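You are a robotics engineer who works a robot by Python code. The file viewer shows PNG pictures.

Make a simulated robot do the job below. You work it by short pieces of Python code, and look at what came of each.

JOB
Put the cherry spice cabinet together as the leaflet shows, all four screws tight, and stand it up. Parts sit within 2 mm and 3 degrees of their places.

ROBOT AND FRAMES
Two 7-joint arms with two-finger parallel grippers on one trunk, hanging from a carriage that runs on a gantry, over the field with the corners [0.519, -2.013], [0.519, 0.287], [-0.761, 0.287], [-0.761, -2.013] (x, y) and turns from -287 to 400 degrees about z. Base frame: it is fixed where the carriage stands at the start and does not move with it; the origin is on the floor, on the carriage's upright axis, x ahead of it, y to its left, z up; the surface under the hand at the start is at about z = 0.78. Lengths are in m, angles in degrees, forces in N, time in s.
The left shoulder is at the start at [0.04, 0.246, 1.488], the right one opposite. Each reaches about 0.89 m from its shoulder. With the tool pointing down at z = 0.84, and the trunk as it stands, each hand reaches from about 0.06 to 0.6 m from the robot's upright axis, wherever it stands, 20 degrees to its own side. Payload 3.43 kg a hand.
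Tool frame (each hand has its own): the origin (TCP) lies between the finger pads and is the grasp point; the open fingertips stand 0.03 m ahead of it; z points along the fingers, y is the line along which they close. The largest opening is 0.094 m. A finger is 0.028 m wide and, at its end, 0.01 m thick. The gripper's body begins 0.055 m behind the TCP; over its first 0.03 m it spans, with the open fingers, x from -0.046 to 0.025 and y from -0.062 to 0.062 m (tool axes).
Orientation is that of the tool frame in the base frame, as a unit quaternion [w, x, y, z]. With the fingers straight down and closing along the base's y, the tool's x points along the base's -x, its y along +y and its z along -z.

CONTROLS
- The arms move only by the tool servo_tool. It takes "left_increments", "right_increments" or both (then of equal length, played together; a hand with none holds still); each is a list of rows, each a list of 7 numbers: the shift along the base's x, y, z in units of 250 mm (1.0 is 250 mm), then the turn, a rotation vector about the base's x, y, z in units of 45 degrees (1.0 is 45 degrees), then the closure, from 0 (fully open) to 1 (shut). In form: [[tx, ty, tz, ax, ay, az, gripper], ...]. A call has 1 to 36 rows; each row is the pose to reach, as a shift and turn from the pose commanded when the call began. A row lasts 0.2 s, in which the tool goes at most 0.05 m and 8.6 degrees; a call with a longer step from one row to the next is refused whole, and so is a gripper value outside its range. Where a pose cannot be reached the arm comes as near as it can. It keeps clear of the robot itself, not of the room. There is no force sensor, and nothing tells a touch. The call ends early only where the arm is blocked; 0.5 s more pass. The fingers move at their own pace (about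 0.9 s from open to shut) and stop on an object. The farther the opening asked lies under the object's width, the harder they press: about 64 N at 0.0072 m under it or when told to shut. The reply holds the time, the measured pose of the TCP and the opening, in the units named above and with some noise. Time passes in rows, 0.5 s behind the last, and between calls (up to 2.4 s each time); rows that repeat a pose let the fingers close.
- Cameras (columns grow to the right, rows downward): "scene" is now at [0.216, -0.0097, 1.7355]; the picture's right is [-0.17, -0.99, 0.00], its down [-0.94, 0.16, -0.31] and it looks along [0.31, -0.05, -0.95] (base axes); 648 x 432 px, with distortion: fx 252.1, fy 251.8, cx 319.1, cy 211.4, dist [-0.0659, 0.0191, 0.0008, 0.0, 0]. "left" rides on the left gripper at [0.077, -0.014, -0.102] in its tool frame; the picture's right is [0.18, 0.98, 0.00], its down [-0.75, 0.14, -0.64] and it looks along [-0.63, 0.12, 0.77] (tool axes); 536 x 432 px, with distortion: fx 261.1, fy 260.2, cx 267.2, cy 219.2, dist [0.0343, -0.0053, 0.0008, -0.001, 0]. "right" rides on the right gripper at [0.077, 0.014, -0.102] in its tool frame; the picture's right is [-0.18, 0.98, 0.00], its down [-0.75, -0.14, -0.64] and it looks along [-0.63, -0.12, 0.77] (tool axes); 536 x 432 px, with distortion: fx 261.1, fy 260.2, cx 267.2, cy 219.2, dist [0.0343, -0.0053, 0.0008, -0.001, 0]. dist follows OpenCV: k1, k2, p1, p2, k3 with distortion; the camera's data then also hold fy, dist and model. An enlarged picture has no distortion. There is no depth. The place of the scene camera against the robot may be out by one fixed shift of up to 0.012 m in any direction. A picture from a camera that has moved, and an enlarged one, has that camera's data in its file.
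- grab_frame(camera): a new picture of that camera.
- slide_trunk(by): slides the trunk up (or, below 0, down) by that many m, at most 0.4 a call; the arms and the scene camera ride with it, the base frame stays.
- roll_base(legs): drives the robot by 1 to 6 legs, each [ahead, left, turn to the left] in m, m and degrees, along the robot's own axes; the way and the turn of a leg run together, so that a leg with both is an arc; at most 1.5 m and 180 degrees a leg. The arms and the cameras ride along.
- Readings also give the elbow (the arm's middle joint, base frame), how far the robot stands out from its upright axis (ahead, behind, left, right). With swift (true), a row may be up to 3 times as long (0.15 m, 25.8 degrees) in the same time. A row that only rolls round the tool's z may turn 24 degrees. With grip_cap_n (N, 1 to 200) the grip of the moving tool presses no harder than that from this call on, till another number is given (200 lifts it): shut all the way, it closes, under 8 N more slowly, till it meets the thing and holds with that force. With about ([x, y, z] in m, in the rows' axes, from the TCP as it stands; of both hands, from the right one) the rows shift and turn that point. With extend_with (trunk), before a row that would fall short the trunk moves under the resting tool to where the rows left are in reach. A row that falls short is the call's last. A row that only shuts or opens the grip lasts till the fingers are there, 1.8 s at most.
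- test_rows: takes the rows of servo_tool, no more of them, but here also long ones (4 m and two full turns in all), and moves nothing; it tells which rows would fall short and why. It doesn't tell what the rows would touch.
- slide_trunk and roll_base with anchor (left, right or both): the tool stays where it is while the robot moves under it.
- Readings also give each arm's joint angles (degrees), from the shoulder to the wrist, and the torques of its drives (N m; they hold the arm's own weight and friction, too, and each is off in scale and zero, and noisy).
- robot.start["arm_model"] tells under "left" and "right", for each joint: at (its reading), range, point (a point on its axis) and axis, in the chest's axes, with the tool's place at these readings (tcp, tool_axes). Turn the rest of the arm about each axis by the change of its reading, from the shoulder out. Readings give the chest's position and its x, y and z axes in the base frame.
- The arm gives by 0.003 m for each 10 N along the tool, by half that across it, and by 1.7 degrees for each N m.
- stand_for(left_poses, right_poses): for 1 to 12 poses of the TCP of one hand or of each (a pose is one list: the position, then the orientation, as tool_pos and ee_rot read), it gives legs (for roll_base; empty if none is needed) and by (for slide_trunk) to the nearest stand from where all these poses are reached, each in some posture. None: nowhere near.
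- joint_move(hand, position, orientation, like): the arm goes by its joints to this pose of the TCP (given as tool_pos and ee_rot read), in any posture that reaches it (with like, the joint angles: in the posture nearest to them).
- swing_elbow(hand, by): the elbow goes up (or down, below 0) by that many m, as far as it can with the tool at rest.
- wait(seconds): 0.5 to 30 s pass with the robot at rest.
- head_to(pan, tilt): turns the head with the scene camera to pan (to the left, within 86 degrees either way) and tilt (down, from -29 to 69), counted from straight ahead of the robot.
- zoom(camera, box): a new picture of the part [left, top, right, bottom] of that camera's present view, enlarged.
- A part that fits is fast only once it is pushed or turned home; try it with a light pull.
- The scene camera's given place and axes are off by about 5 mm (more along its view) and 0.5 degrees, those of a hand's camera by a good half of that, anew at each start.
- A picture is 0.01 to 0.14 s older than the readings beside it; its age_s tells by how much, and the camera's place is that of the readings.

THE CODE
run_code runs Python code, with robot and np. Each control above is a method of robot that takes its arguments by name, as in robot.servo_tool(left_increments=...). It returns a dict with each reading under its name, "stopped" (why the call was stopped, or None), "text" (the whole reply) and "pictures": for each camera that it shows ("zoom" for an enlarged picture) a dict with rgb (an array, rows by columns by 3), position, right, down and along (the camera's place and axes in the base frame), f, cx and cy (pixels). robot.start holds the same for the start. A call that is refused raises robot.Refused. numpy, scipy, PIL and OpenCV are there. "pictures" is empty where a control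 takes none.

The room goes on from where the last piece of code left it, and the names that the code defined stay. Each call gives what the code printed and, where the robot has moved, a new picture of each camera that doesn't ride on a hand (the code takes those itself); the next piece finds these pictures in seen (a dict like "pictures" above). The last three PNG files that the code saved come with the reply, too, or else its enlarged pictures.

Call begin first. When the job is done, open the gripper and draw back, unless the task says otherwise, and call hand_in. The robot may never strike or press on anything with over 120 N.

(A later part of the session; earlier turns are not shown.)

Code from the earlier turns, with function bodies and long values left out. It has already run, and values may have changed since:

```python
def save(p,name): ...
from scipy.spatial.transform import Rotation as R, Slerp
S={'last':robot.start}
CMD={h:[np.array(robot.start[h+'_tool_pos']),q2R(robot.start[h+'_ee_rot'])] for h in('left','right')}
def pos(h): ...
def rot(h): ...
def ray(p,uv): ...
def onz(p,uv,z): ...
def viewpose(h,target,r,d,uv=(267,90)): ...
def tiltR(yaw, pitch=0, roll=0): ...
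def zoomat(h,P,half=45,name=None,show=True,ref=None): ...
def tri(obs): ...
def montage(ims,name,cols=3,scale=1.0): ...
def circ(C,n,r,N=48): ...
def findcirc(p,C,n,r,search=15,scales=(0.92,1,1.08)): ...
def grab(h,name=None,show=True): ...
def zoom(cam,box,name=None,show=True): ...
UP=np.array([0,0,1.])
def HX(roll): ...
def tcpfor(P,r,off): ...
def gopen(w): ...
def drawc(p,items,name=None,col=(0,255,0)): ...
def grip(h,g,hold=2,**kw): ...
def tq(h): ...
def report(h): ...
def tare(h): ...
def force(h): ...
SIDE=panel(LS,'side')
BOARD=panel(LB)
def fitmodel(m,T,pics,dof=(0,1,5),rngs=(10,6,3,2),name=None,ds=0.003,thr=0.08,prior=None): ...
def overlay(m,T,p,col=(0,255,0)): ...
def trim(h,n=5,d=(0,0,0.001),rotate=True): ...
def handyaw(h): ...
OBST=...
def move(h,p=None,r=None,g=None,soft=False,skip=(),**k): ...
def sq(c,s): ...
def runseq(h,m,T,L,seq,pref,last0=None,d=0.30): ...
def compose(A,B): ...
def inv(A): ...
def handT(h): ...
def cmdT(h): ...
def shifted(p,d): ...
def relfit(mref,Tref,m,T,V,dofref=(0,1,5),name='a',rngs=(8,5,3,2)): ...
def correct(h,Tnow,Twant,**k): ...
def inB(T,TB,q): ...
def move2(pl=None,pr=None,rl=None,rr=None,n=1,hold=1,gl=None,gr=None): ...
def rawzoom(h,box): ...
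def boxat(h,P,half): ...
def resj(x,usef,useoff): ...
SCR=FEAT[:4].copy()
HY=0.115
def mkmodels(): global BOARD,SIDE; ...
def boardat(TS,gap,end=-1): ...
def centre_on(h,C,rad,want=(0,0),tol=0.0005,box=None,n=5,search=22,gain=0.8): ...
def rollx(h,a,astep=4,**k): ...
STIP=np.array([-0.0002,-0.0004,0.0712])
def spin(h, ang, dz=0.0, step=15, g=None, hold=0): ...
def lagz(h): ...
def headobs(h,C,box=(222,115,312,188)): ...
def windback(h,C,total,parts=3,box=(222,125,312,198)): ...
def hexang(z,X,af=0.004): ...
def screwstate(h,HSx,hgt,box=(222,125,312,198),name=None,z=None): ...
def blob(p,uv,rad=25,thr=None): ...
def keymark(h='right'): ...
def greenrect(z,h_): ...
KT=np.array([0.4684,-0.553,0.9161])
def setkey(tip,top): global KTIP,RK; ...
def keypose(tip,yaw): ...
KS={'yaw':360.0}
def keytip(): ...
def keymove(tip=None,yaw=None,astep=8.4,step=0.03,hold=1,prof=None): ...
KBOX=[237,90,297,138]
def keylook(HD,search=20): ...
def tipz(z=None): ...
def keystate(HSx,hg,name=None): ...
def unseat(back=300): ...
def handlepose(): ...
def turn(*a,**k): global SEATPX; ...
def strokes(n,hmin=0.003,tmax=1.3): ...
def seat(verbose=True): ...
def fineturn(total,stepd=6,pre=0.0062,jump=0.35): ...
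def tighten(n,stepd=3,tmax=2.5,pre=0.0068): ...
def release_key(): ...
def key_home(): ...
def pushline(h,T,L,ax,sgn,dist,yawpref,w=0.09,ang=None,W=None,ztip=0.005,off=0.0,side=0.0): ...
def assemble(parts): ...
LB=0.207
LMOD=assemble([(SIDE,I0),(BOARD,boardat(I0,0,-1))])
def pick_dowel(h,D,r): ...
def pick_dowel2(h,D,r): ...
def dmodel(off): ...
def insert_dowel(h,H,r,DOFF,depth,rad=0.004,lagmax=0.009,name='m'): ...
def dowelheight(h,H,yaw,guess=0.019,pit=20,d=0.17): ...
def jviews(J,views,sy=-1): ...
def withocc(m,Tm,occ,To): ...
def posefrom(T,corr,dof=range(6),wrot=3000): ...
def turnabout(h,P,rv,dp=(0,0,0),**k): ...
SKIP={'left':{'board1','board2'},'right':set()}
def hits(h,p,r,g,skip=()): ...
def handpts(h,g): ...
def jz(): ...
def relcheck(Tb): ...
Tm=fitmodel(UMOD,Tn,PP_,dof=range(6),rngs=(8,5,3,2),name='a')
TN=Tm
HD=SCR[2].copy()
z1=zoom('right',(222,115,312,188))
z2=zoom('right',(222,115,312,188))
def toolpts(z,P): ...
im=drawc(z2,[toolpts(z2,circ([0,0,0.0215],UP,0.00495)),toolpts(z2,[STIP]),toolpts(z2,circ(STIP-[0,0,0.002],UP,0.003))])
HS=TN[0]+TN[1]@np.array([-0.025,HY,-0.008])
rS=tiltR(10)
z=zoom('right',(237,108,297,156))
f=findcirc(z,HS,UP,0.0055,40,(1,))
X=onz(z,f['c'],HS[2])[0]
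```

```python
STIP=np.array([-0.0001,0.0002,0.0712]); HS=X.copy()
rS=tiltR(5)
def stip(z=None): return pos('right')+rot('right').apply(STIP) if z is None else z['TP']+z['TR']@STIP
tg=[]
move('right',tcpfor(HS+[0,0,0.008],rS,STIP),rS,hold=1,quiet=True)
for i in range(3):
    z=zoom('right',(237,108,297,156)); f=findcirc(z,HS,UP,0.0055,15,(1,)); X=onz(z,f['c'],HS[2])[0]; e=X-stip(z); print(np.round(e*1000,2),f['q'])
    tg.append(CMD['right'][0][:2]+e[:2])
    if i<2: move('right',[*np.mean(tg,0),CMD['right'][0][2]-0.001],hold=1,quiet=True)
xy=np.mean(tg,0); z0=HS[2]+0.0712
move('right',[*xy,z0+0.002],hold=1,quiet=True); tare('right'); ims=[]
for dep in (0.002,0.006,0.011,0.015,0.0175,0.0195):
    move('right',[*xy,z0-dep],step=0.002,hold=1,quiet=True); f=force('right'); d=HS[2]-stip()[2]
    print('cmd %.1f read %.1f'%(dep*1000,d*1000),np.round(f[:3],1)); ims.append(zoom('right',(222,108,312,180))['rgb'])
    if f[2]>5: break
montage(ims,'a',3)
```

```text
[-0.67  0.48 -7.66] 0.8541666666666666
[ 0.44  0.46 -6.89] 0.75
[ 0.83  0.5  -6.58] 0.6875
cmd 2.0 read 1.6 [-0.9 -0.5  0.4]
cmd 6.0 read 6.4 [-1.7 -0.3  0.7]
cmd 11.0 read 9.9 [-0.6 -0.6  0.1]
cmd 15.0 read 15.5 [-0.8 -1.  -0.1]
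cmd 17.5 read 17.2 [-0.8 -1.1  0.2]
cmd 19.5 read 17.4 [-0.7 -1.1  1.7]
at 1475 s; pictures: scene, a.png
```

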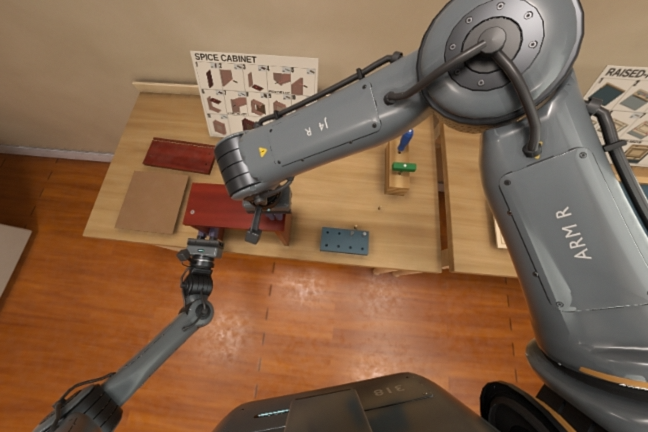

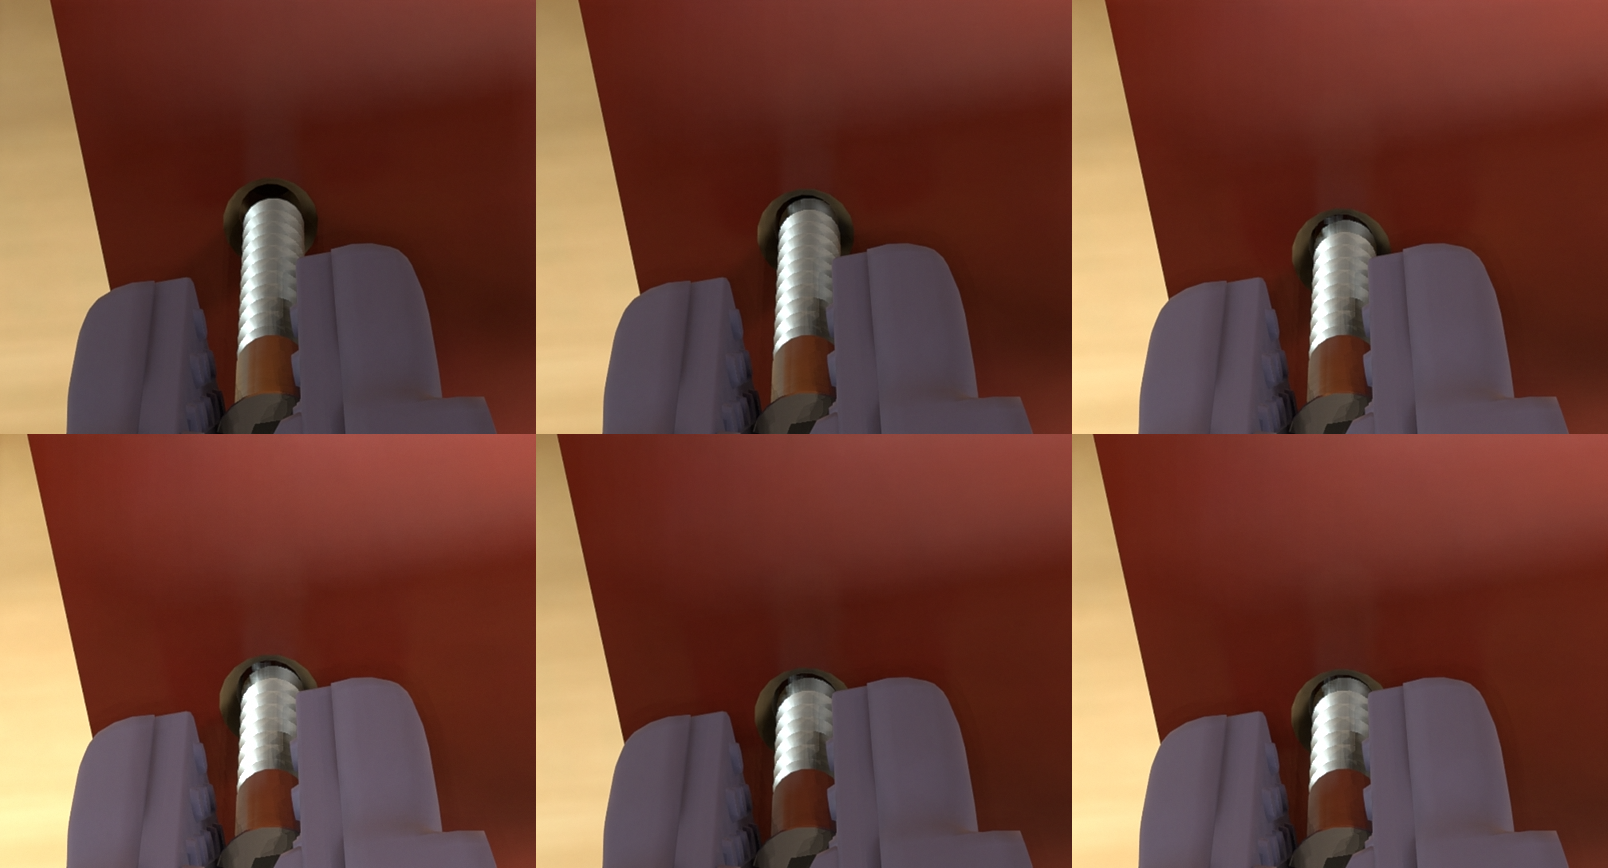

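```python
move('right',[*xy,z0-0.0215],step=0.002,hold=1,quiet=True); f=force('right'); print((HS[2]-stip()[2])*1000,np.round(f[:3],1))
for k in range(3):
    spin('right',-103,dz=-0.0006,step=12,hold=1); print((HS[2]-stip()[2])*1000,np.round(force('right')[:3],1),tq('right')[6],S['last']['right_opening'],S['last']['right_joint angles'][6])
move('right',CMD['right'][0]+[0,0,0.002],hold=0,quiet=True)
grip('right',gopen(0.04),hold=4)
move('right',CMD['right'][0]+[0,0,0.012],hold=1,quiet=True)
X,hh,a,im=screwstate('right',HS,0.031,box=None,name='a')
```

```text
17.49962104812708 [-1.8 -1.4  7.7]
20.30001500855494 [ 3.7 -2.7  2.4] 0.17 0.0079 -65.4
21.299917825227777 [ 5.1 -1.1 -0.7] 0.17 0.008 37.5
23.899871081007884 [ 4.9  0.1 -3.9] 0.16 0.008 140.6
right opening 0.0403 None
   head above 33.16 mm, hex 49.5, q 0.77 0.69, off 1.19, tool [ 0.2  1.6 28.8]
at 1486 s; pictures: scene, a.png
```

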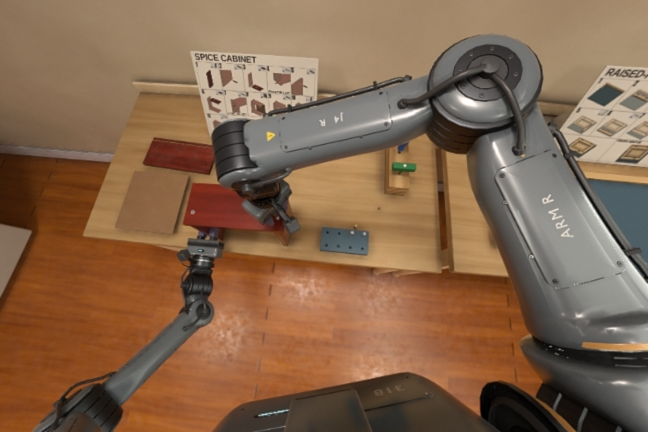

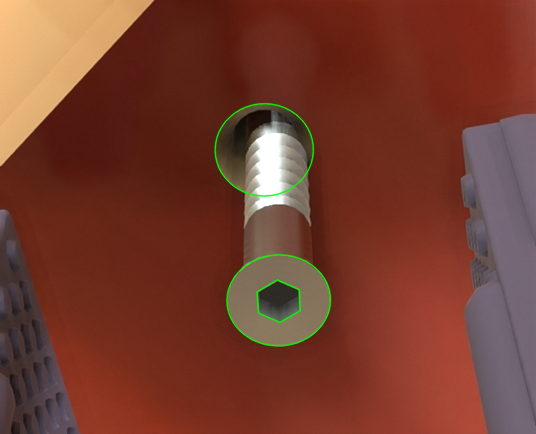

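```python
def screwtri(HSx,hg,yaws=(90,90),h='right',dz=0.035,show='a'):
    ob=[];ob0=[];ims=[]
    for dy in yaws:
        if dy: spin(h,dy,step=14,hold=1)
        z=zoomat(h,HSx+[0,0,hg/2],42)
        f=findcirc(z,HSx+[0,0,hg],UP,0.00495,30,(0.96,0.98,1,1.02,1.04)); g=findcirc(z,HSx,UP,0.0055,18,(1,))
        H0=onz(z,g['c'],HSx[2])[0]; z2=shifted(z,HSx-H0); ob.append((z2,f['c'])); ob0.append(H0)
        X=onz(z,f['c'],HSx[2]+hg)[0]; ims.append(drawc(z,[circ(H0,UP,0.0055),circ(X,UP,f['r'])]))
    X,res=tri(ob); print('head rel hole mm',np.round((X-HSx)*1000,2),'res',np.round(res*1000,2),'hole',np.round(np.array(ob0),4).tolist())
    if show: montage(ims,show,len(ims))
    return X,np.mean(ob0,0),z
X,H0,z=screwtri(HS,0.032,(0,100,100))
```

```text
head rel hole mm [-0.01  1.88 30.87] res [0.08 0.01 0.08] hole [[0.2259, -0.1882, 1.0032], [0.2245, -0.1874, 1.0032], [0.2238, -0.1881, 1.0032]]
at 1490 s; pictures: scene, a.png
```

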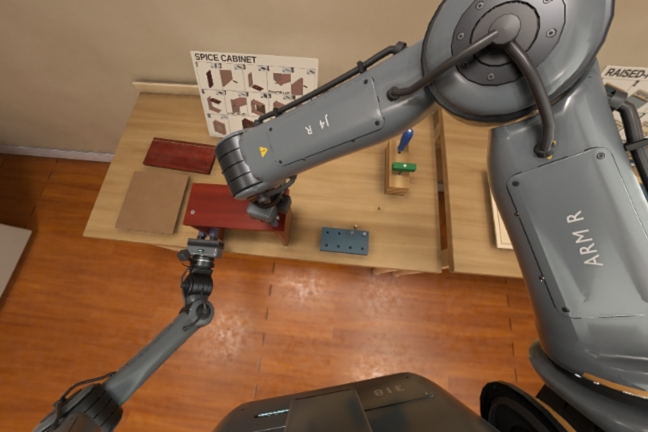

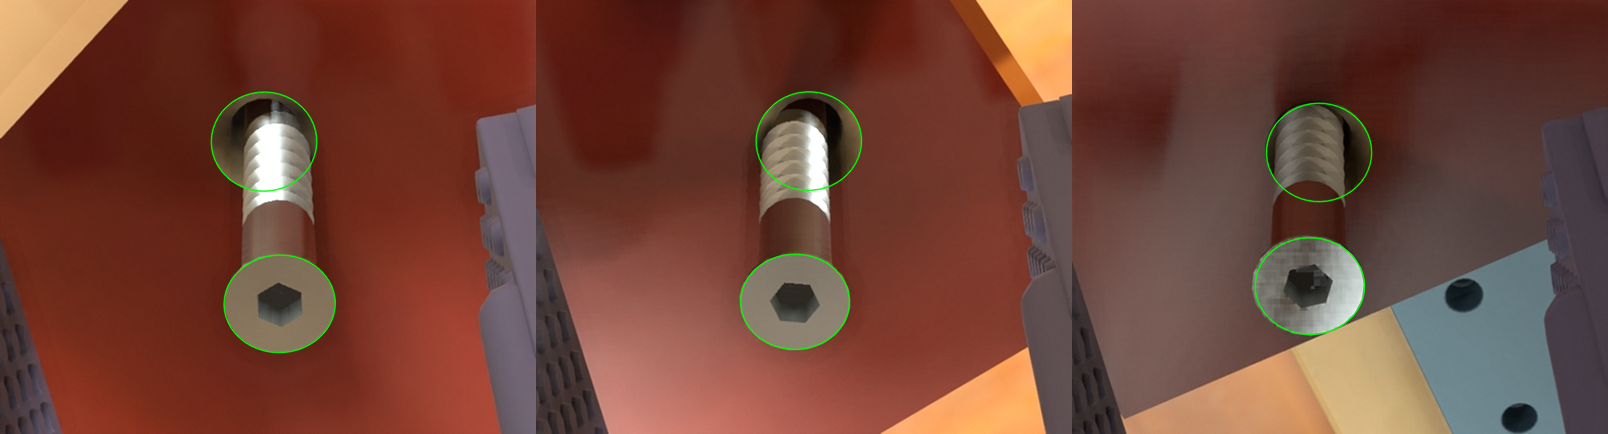

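```python
HS[:2]=H0[:2]
spin('right',362-256,step=14,hold=1); print(handyaw('right'))
HDx=X.copy(); HDx[:2]=HS[:2]+[0,0.0019]
move('right',[*HS[:2],HS[2]+0.0309+0.0215],step=0.005,hold=1,quiet=True)
r_=CMD['right'][1]
want=(r_.inv().apply([0,0.0019,0]))[:2]
z,Xc,t=centre_on('right',HDx,0.00495,want=want,n=4,tol=0.0005,box=(222,125,312,198))
tare('right'); grip('right',1,hold=5); print(np.round(force('right'),1))
z1=zoom('right',(222,115,312,188)); p0=CMD['right'][0].copy()
move('right',p0+[0,0,0.003],step=0.001,hold=1,quiet=True); print(np.round(force('right'),1)); report('right')
z2=zoom('right',(222,115,312,188))
move('right',p0,step=0.001,hold=1,quiet=True); print(np.round(force('right'),1))
montage([z1['rgb'],z2['rgb']],'a',2)
```

```text
1.9999999999999627
   centre err mm [-0.46  0.68] z 21.7 d 9.95 q 0.83
   centre err mm [-0.51  0.69] z 20.6 d 9.86 q 0.85
   centre err mm [0.48 0.55] z 21.7 d 9.96 q 0.85
   centre err mm [-0.7  -0.47] z 21.9 d 9.95 q 0.83
right opening 0.0078 None
[ 0.6  2.9 -1.  -0.4  0.  -0. ]
[-0.5  1.5 -5.3 -0.4 -0.2 -0.1]
right cmd [ 0.2252 -0.1867  1.0586] read-cmd [-1.2 -1.2 -1.6] rot [-0.11 -0.    0.41] tq [18.36  5.93  8.13 -4.45 -0.01  0.28  0.01] open 0.0078
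[-0.6 -0.1  1.5 -0.4  0.3 -0. ]
at 1498 s; pictures: scene, a.png
```

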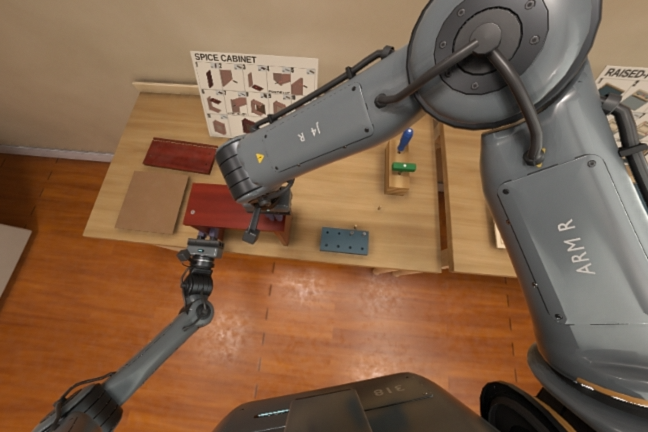

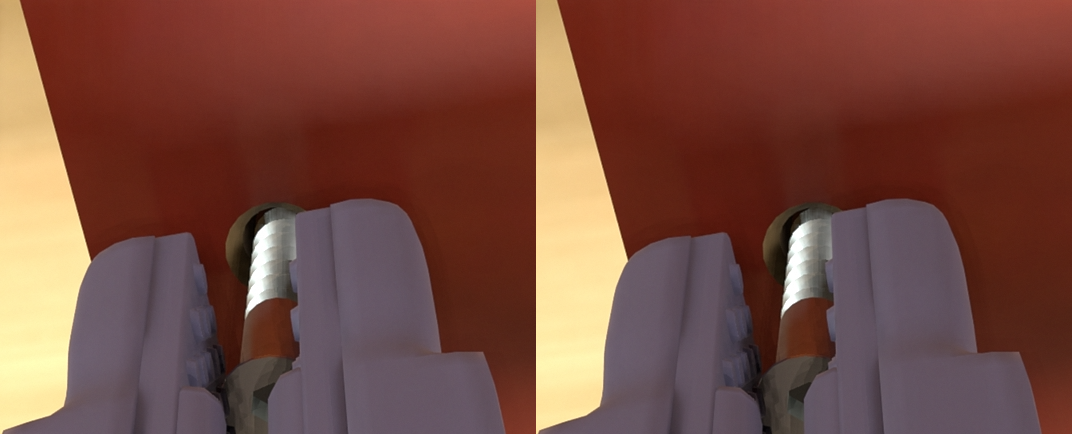

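```python
grip('right',gopen(0.05),hold=4)
move('right',CMD['right'][0]+[0,0,0.014],hold=1,quiet=True)
X,H0,z=screwtri(HS,0.031,(0,-90,-90,-90))
```

```text
right opening 0.0494 None
head rel hole mm [-0.09  1.82 30.91] res [0.05 0.08 0.07 0.13] hole [[0.225, -0.1883, 1.0032], [0.2237, -0.1885, 1.0032], [0.2249, -0.1866, 1.0032], [0.2255, -0.1869, 1.0032]]
at 1506 s; pictures: scene
```

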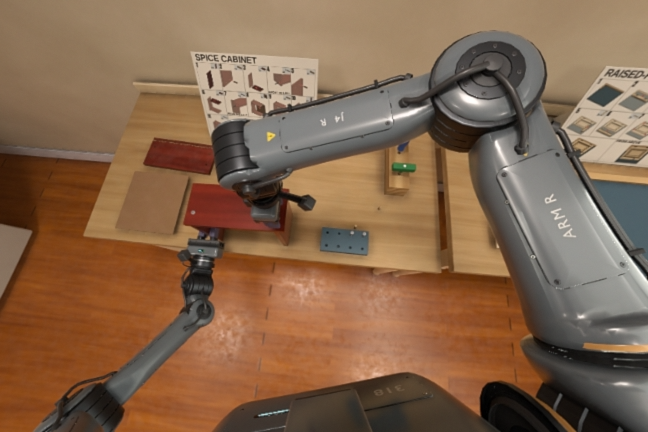

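```python
move('right',CMD['right'][0]+[0,0,0.03],g=0,quiet=True)
ims=[];VV=[]
for yaw,pit in [(170,25),(90,30)]:
    rr=tiltR(yaw,pit); P=viewpose('right',HS+[0,0,0.015],rr,0.2,(267,130)); print(P)
    move('right',P,rr,hold=1,quiet=True)
    z=zoomat('right',HS+[0,0,0.015],40); g=findcirc(z,HS,UP,0.0055,25,(1,)); H0=onz(z,g['c'],HS[2])[0]; z=shifted(z,HS-H0); VV.append(z)
    ims.append(drawc(z,[circ(HS,UP,0.0055),circ(X,UP,0.00495),circ(HS+[0,0.0018,0.003],UP,0.0035),circ(HS+[0,0.0018,0.015],UP,0.0035)]))
montage(ims,'a',2,1.5)
```

```text
[ 0.2543 -0.1917  1.0992]
[ 0.2261 -0.2247  1.0963]
at 1513 s; pictures: scene, a.png
```

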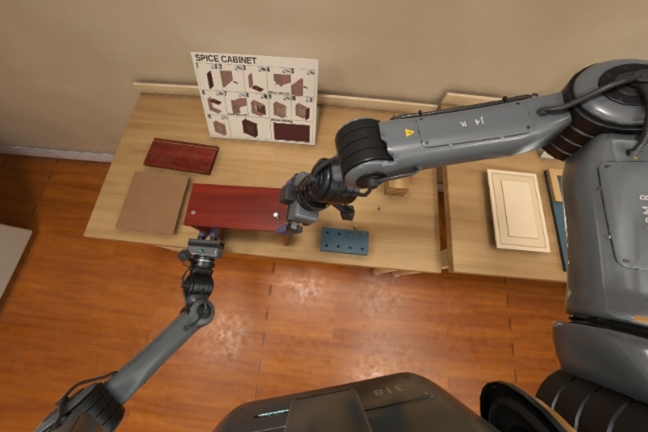

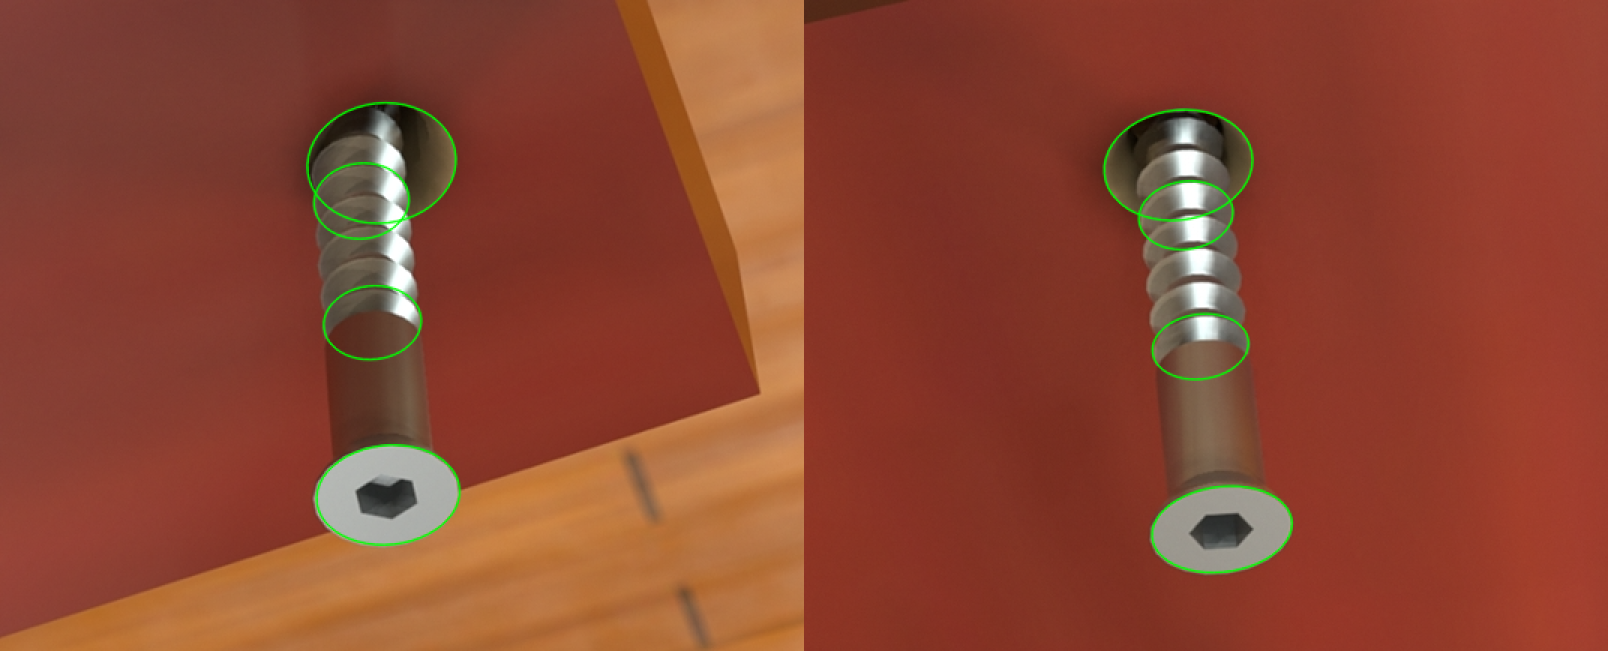

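```python
def Uviews(views,C,minz=1.0):
    out=[]
    for yaw,pit,d in views:
        rr=tiltR(yaw,pit); P=viewpose('right',np.array(C),rr,d,(267,130)); print(P)
        move('right',P,rr,hold=1,quiet=True); out.append(grab('right'))
    return out
OBST['screw']=((0.215,-0.197,1.0),(0.235,-0.177,1.037))
move('right',CMD['right'][0]+[0.02,-0.08,0.0],quiet=True)
PP_=Uviews([(90,40,0.31),(125,40,0.31),(160,35,0.32)],[0.245,-0.187,0.915])
Tb=compose(TN,boardat((np.zeros(3),np.eye(3)),0,end=1))
mref=withocc(LMOD,TN,BOARD,Tb); m=withocc(BOARD,Tb,SIDE,TN)
Ts=fitmodel(mref,TN,PP_,dof=range(6),rngs=(6,4,2)); Tt=fitmodel(m,Tb,PP_,dof=range(6),rngs=(8,5,3,2))
ims=[]
for p in PP_:
    q=dict(p); q['rgb']=overlay(mref,Ts,p,(0,255,255)); ims.append(overlay(m,Tt,q))
montage(ims,'a',3)
rel=compose(inv(Ts),Tt); print(rel, 'yaw',np.degrees(rel[1][1,0]))
print('dowel hole',inB(Tt,Ts,[0.02,-LB/2,0]),inB(Tt,Ts,[0.02,LB/2,0])); print('pilot',inB(Tt,Ts,[-0.025,-LB/2,0]),inB(Tt,Ts,[-0.025,LB/2,0]))
```

```text
[ 0.239  -0.3325  1.0392]
[ 0.3236 -0.3096  1.0392]
[ 0.3765 -0.2419  1.057 ]
  fit pos [ 0.2467 -0.0716  0.9947] eul [-179.96    0.19    1.91] n 1227 inl 0.89
  fit pos [ 0.2501 -0.1855  0.8841] eul [-90.33  -0.16  -0.93] n 597 inl 0.88
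(array([-0.    ,  0.1141,  0.1105]), array([[ 0.9988,  0.0057,  0.0495],
       [ 0.0494,  0.0066, -0.9988],
       [-0.0061,  1.    ,  0.0064]])) yaw 2.8322042562387857
dowel hole [ 19.3576 114.3866   6.9139] [ 20.5474 115.7628 213.9059]
pilot [-25.5866 112.1622   7.187 ] [-24.3967 113.5384 214.179 ]
at 1518 s; pictures: scene, a.png
```

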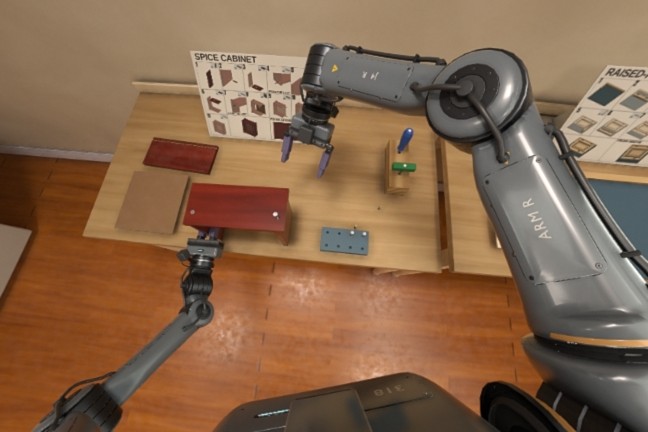

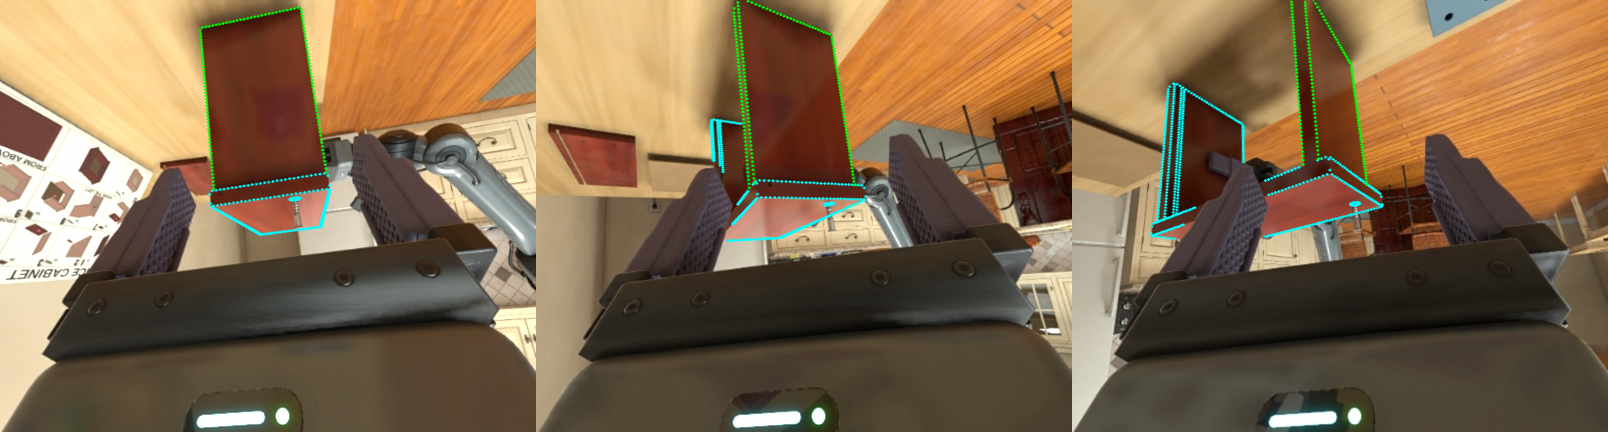

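```python
TN=Ts
move('right',[0.33,-0.25,1.12],tiltR(140,15),quiet=True)
grip('left',gopen(0.055),hold=4)
move('left',CMD['left'][0]+[-0.1,-0.002,0],step=0.025,quiet=True)
RL=R.from_euler('z',-0.93,degrees=True)*HX(0)
move('left',[0.12,-0.183,0.8855],RL,quiet=True); trim('left')
move('left',[0.135,-0.1837,0.8855],RL,hold=1,quiet=True)
pl=grab('left'); Tl=fitmodel(m,Tt,[pl],dof=(1,),rngs=(6,4,2),name='a'); print((Tl[0]-Tt[0])*1000)
```

```text
left opening 0.0549 None
left trim mm [-0.18 -1.18  1.26] deg [0.08 0.44 0.2 ]
  fit pos [ 0.2501 -0.1863  0.8841] eul [-90.33  -0.16  -0.93] n 106 inl 0.60
[ 0.     -0.7809  0.    ]
at 1526 s; pictures: scene, a.png
```

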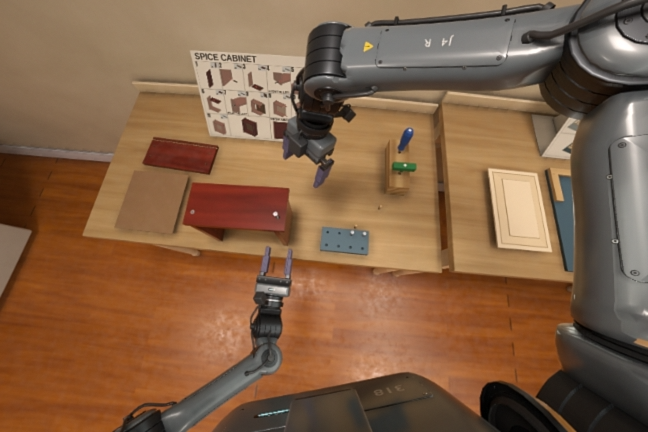

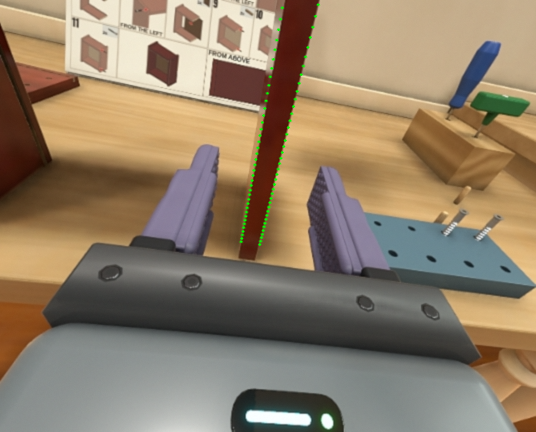

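```python
move('left',[0.2265,-0.1855,0.8855],RL,step=0.02,hold=1,quiet=True)
tare('left'); grip('left',1,hold=5); report('left'); print(np.round(force('left'),2))
rr=tiltR(180,20); P=viewpose('right',HS+[0,0,0.015],rr,0.2,(267,130))
move('right',P,rr,hold=1,quiet=True)
def screwoff(hg=0.0309):
    z=zoomat('right',HS+[0,0,0.015],40); g=findcirc(z,HS,UP,0.0055,30,(1,)); H0=onz(z,g['c'],HS[2])[0]
    f=findcirc(z,H0+[0,0.001,hg],UP,0.00495,25,(0.98,1,1.02)); X=onz(z,f['c'],HS[2]+hg)[0]
    print('  hole',H0,'head off',np.round((X-H0)*1000,2),'q',round(g['q'],2),round(f['q'],2))
    return drawc(z,[circ(H0,UP,0.0055),circ(X,UP,0.00495)]),H0,X
ims=[screwoff()[0]]
Dp=TN[0]+TN[1]@np.array([0.02,HY,0.1])
for a in (1.2,1.2):
    turnabout('left',Dp,[0,0,a],hold=1,quiet=True); report('left'); print(np.round(force('left'),2)); ims.append(screwoff()[0])
montage(ims,'a',3)
```

```text
left opening 0.0196 None
left cmd [ 0.2265 -0.1855  0.8855] read-cmd [ 0.6  1.4 -0.9] rot [ 0.16 -0.    0.12] tq [5.87 0.11 3.69 6.13 1.13 0.26 0.31] open 0.0196
[-1.7  -1.43  1.79  0.03  0.08  0.07]
  hole [ 0.2248 -0.1862  1.0032] head off [-0.15  1.91 30.9 ] q 0.46 0.92
left cmd [ 0.2265 -0.1864  0.8855] read-cmd [ 0.1  1.9 -0.4] rot [ 0.08  0.   -0.35] tq [ 5.19 -0.41  3.06  6.75  0.76  0.31  0.24] open 0.0196
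[-0.37 -0.34  0.91 -0.07 -0.12  0.09]
  hole [ 0.2257 -0.1866  1.0032] head off [-0.    1.38 30.9 ] q 0.48 0.98
left cmd [ 0.2265 -0.1873  0.8855] read-cmd [-0.6  1.7 -1.4] rot [ 0.09 -0.32 -0.42] tq [ 5.32 -0.51  3.14  5.68  0.54 -0.26  0.31] open 0.0196
[-2.74  0.65  4.1  -0.01 -0.09 -0.12]
  hole [ 0.2264 -0.1863  1.0032] head off [-0.05  0.71 30.9 ] q 0.58 1.0
at 1534 s; pictures: scene, a.png
```

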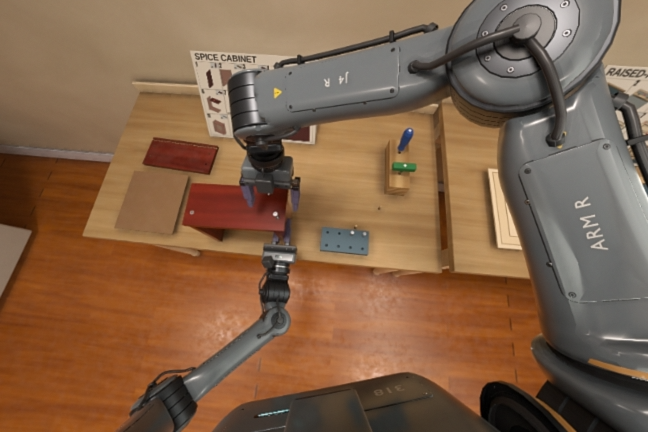

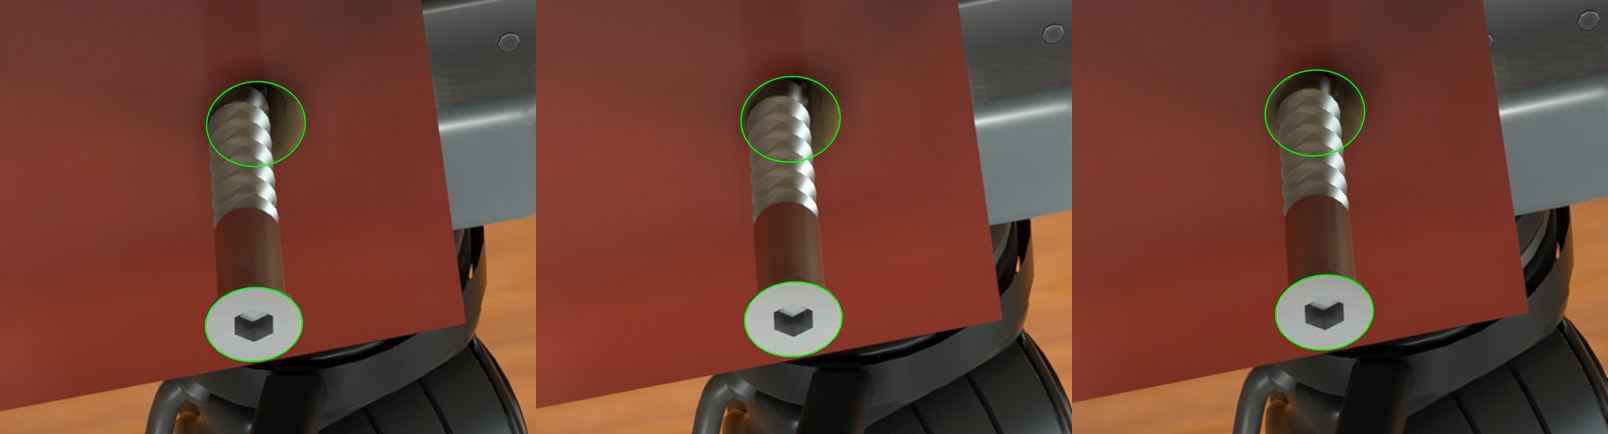

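```python
turnabout('left',Dp,[0,0,1.2],hold=1,quiet=True); report('left'); print(np.round(force('left'),2)); im,H0,X=screwoff()
print('left yaw',np.degrees(np.arctan2(*rot('left').apply([0,0,1])[[1,0]])))
move('right',[0.2255,-0.1867,HS[2]+0.0309+0.04],tiltR(180),g=gopen(0.05),hold=1,quiet=True,skip=('screw',))
HS[:2]=H0[:2]
X,H0,z=screwtri(HS,0.031,(0,-90,-60),show=None)
HS[:2]=H0[:2]
X,hh,a,im2=screwstate('right',HS,0.0309,box=None)
montage([im,im2],'a',2); print(HS)
```

```text
left cmd [ 0.2266 -0.1882  0.8855] read-cmd [-0.4  2.4 -1.4] rot [ 0.09 -0.32 -0.64] tq [ 4.39 -1.38  1.04  5.44 -0.07  0.57  0.44] open 0.0196
[0.22 2.33 4.84 0.19 0.5  0.17]
  hole [ 0.2264 -0.1864  1.0032] head off [-0.02  0.27 30.9 ] q 0.6 1.0
left yaw 2.0255927465627344
head rel hole mm [ 0.01  0.18 30.96] res [0.05 0.03 0.02] hole [[0.2251, -0.1867, 1.0032], [0.2252, -0.1868, 1.0032], [0.2259, -0.1879, 1.0032]]
   head above 31.11 mm, hex 53.5, q 0.81 0.60, off 0.15, tool [ 0.3  0.2 38.9]
[ 0.2254 -0.1871  1.0032]
at 1543 s; pictures: scene, a.png
```

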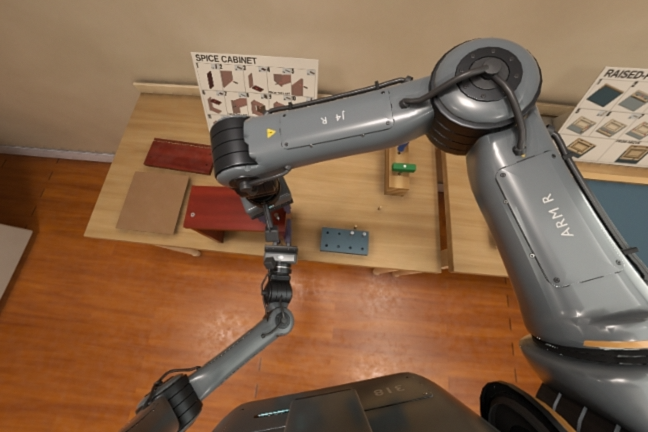

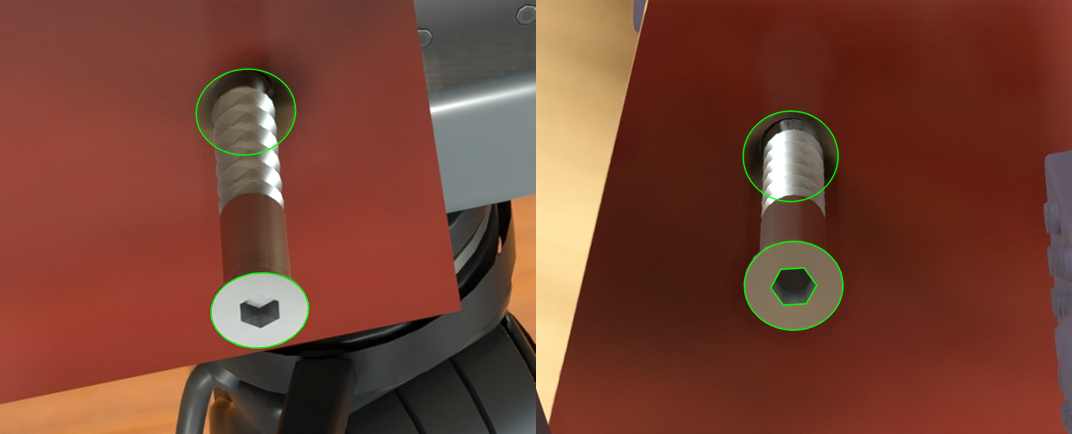

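```python
SC={'HS':HS.copy(),'h':0.031,'xy':HS[:2].copy(),'y0':365.7,'hex':a,'lo':0.0199}
LYAW=2.1
move('right',CMD['right'][0]+[0,0,0.04],g=0,quiet=True,skip=('screw',))
move('right',[0.33,-0.50,1.08],tiltR(20),quiet=True)
move('right',[0.44,-0.553,1.0],tiltR(0),quiet=True)
move('right',KT+[0,0,0.05],tiltR(0),hold=1,quiet=True); trim('right')
move('right',KT+[0,0,0.04],tiltR(0),hold=1,quiet=True)
z=zoomat('right',[KT+[0,0.04,0],KT-[0,0.04,0]],15); save(drawc(z,[KT]),'a.png')
```

```text
right trim mm [-0.58 -1.92 -0.5 ] deg [-0.34  0.11  0.46]
at 1555 s; pictures: scene, a.png
```

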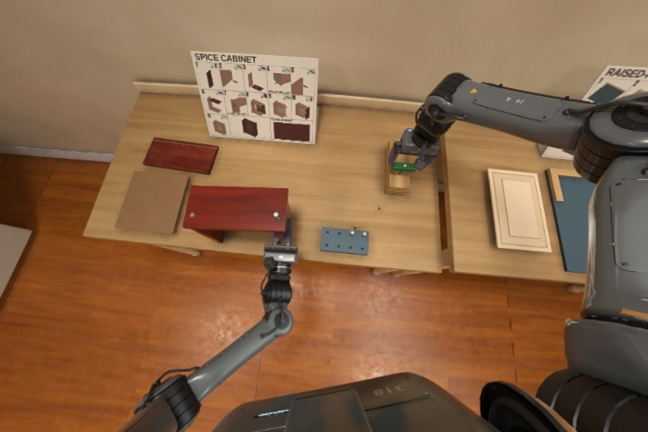

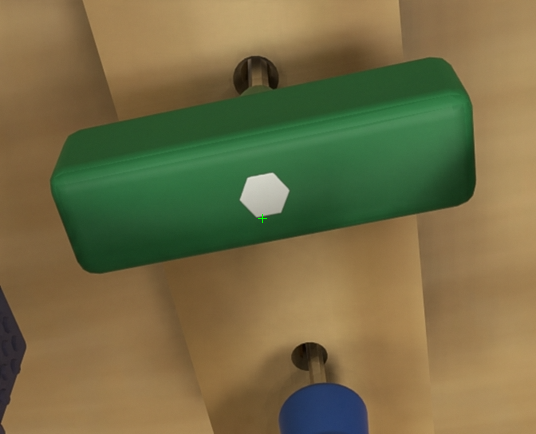

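```python
def keyviews():
    out=[]
    for yaw,pit in[(0,0),(60,5)]:
        rr=tiltR(yaw,pit); P=viewpose('right',np.array([0.466,-0.553,0.90]),rr,0.185,(267,130)) 
        move('right',P,rr,hold=1,quiet=True); out.append(zoomat('right',[[0.466,-0.553,0.92],[0.466,-0.553,0.845]],22))
    return out
KV=keyviews(); montage([z['rgb'] for z in KV],'a',2,1.5)
```

```text
at 1559 s; pictures: scene, a.png
```

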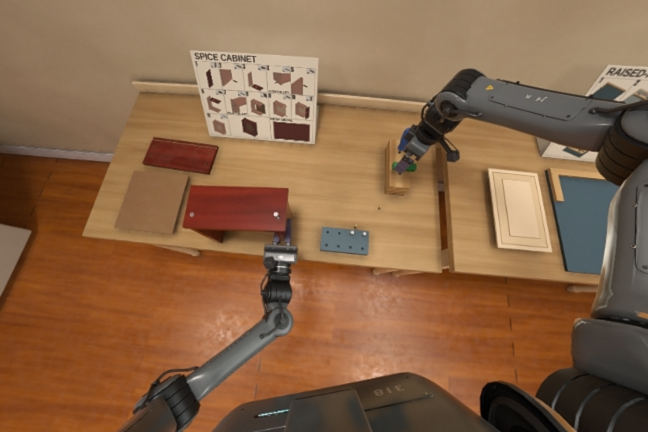

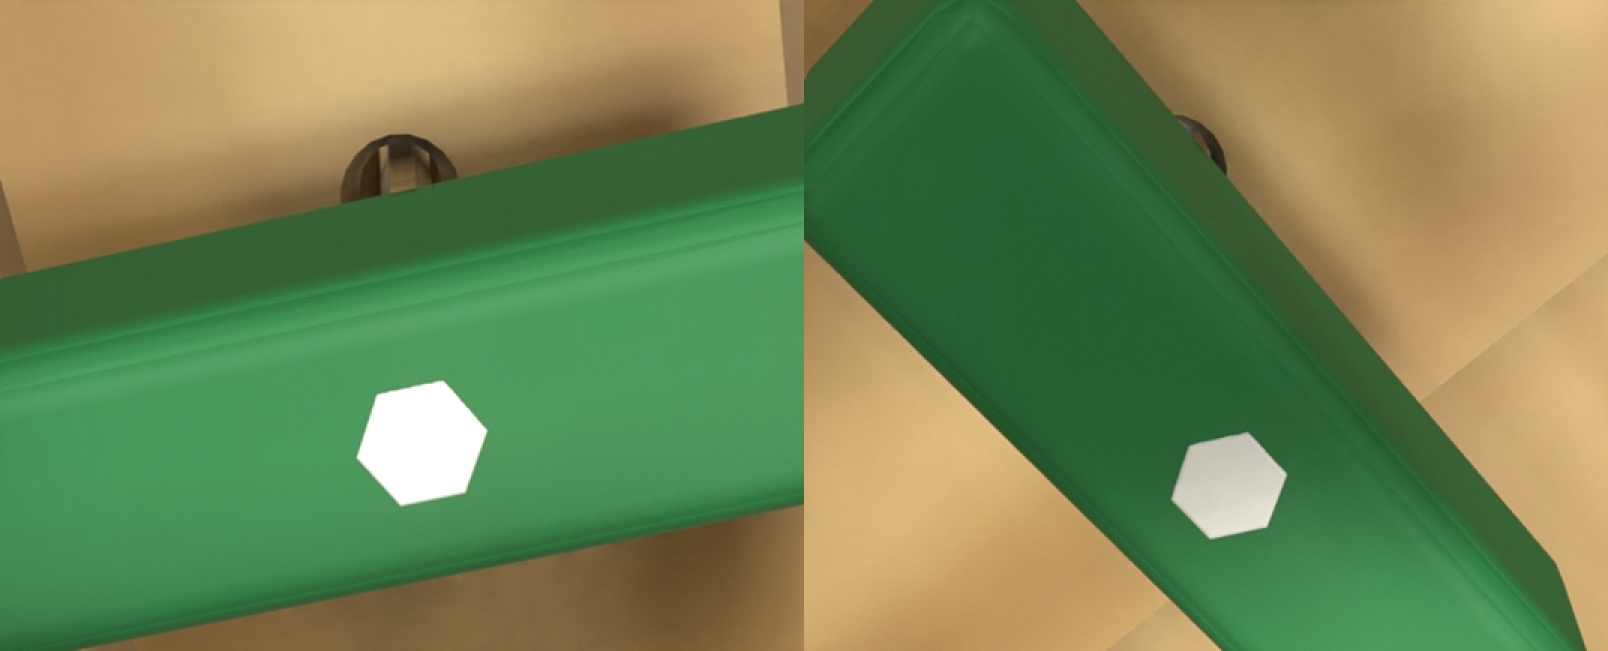

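```python
Xk,res=tri([(KV[0],blob(KV[0],(281,295),60)),(KV[1],blob(KV[1],(283,324),60))]); print(Xk,res)
KT=np.array([Xk[0],Xk[1],0.9161])
move('right',KT+[0,0,0.05],tiltR(0),hold=1,quiet=True)
move('right',KT+[0.001,0,0.035],tiltR(0),hold=1,quiet=True)
z,t=keymark()
OBST.pop('green',None)
move('right',CMD['right'][0]+z['TR']@np.array([t[0]-0.001,t[1],t[2]-0.0098]),step=0.008,hold=1,quiet=True)
z,t=keymark(); tare('right')
grip('right',1,hold=4); z,t=keymark(); print(np.round(force('right'),1))
move('right',CMD['right'][0]+[0.001,0,0.08],step=0.01,hold=1,quiet=True); print(np.round(force('right'),1))
z1=zoom('right',[215,130,335,227]); z2=zoom('right',KBOX)
montage([z1['rgb'],drawc(z2,[toolpts(z2,[KTIP])])],'a',2,1.5); KTOP=t
```

```text
[ 0.4649 -0.5519  0.9155] [0.0004 0.0004]
  mark in tool [ 1.4607 -0.9691 36.4725]
  mark in tool [ 1.8485 -0.2122  7.8388]
right opening 0.0746 None
  mark in tool [ 1.1063 -0.2597  9.4705]
[-0.4 -0.3  0.2  0.  -0.2 -0. ]
[-0.4 -1.9 -0.8  0.3 -0.2  0.1]
at 1568 s; pictures: scene, a.png
```

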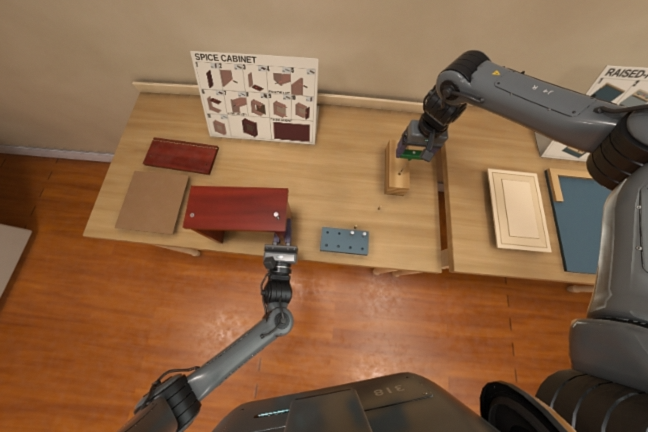

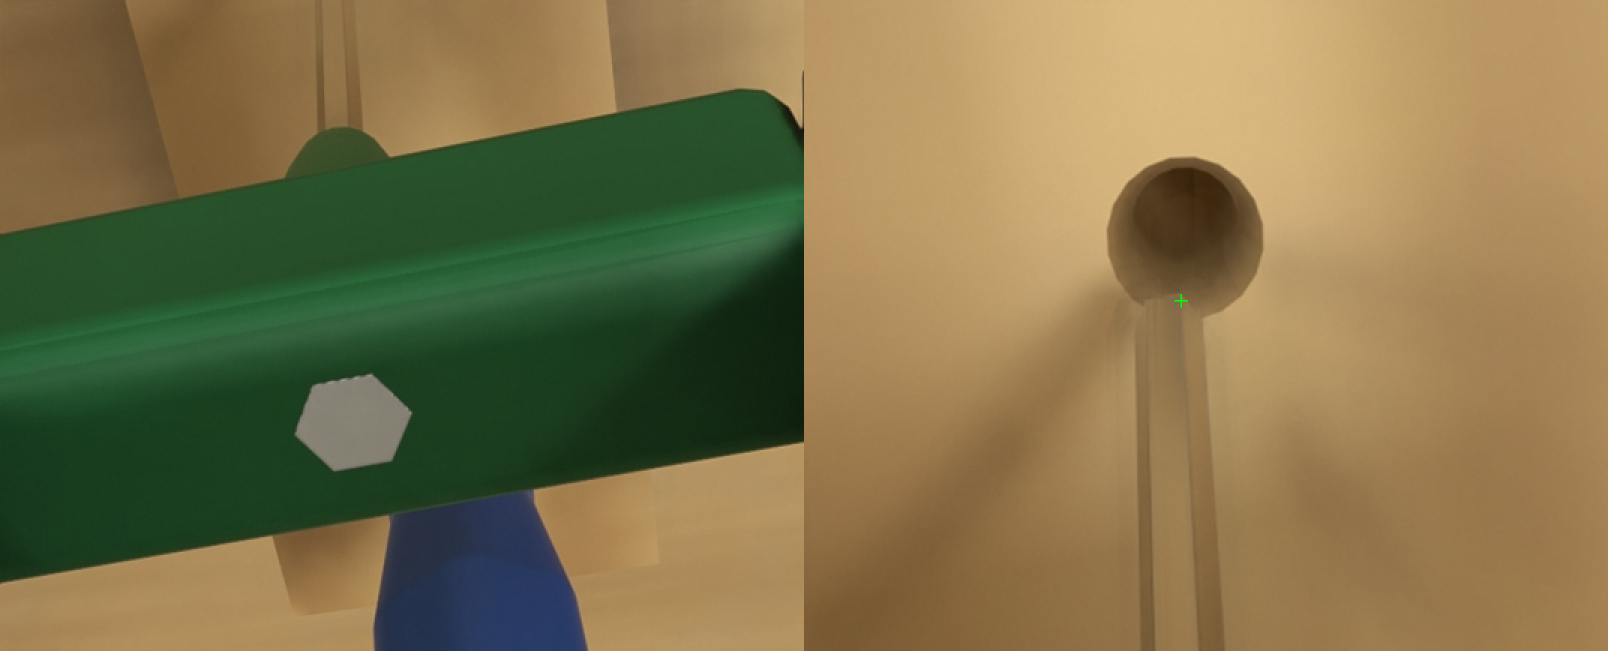

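```python
setkey([-0.001,-0.002,0.1398],KTOP); KS['yaw']=0.0
keymove([0.44,-0.553,0.95],0,hold=0); keymove([0.33,-0.48,1.06],35,hold=0); keymove([0.26,-0.15,1.06],90,hold=0); keymove([0.26,-0.15,1.03],90)
z2=zoom('right',KBOX); z1=zoom('right',[215,130,335,227])
c=blob(z1,(235,282),45); v=ray(z1,c)[0]; vt=z1['TR'].T@v; ct=z1['TR'].T@(z1['position']-z1['TP']); top=ct+vt*(0.0095-ct[2])/vt[2]; print('top',top*1000)
montage([z1['rgb'],drawc(z2,[toolpts(z2,[KTIP])])],'a',2,1.5)
```

```text
top [ 1.1025 -0.2461  9.5   ]
at 1575 s; pictures: scene, a.png
```

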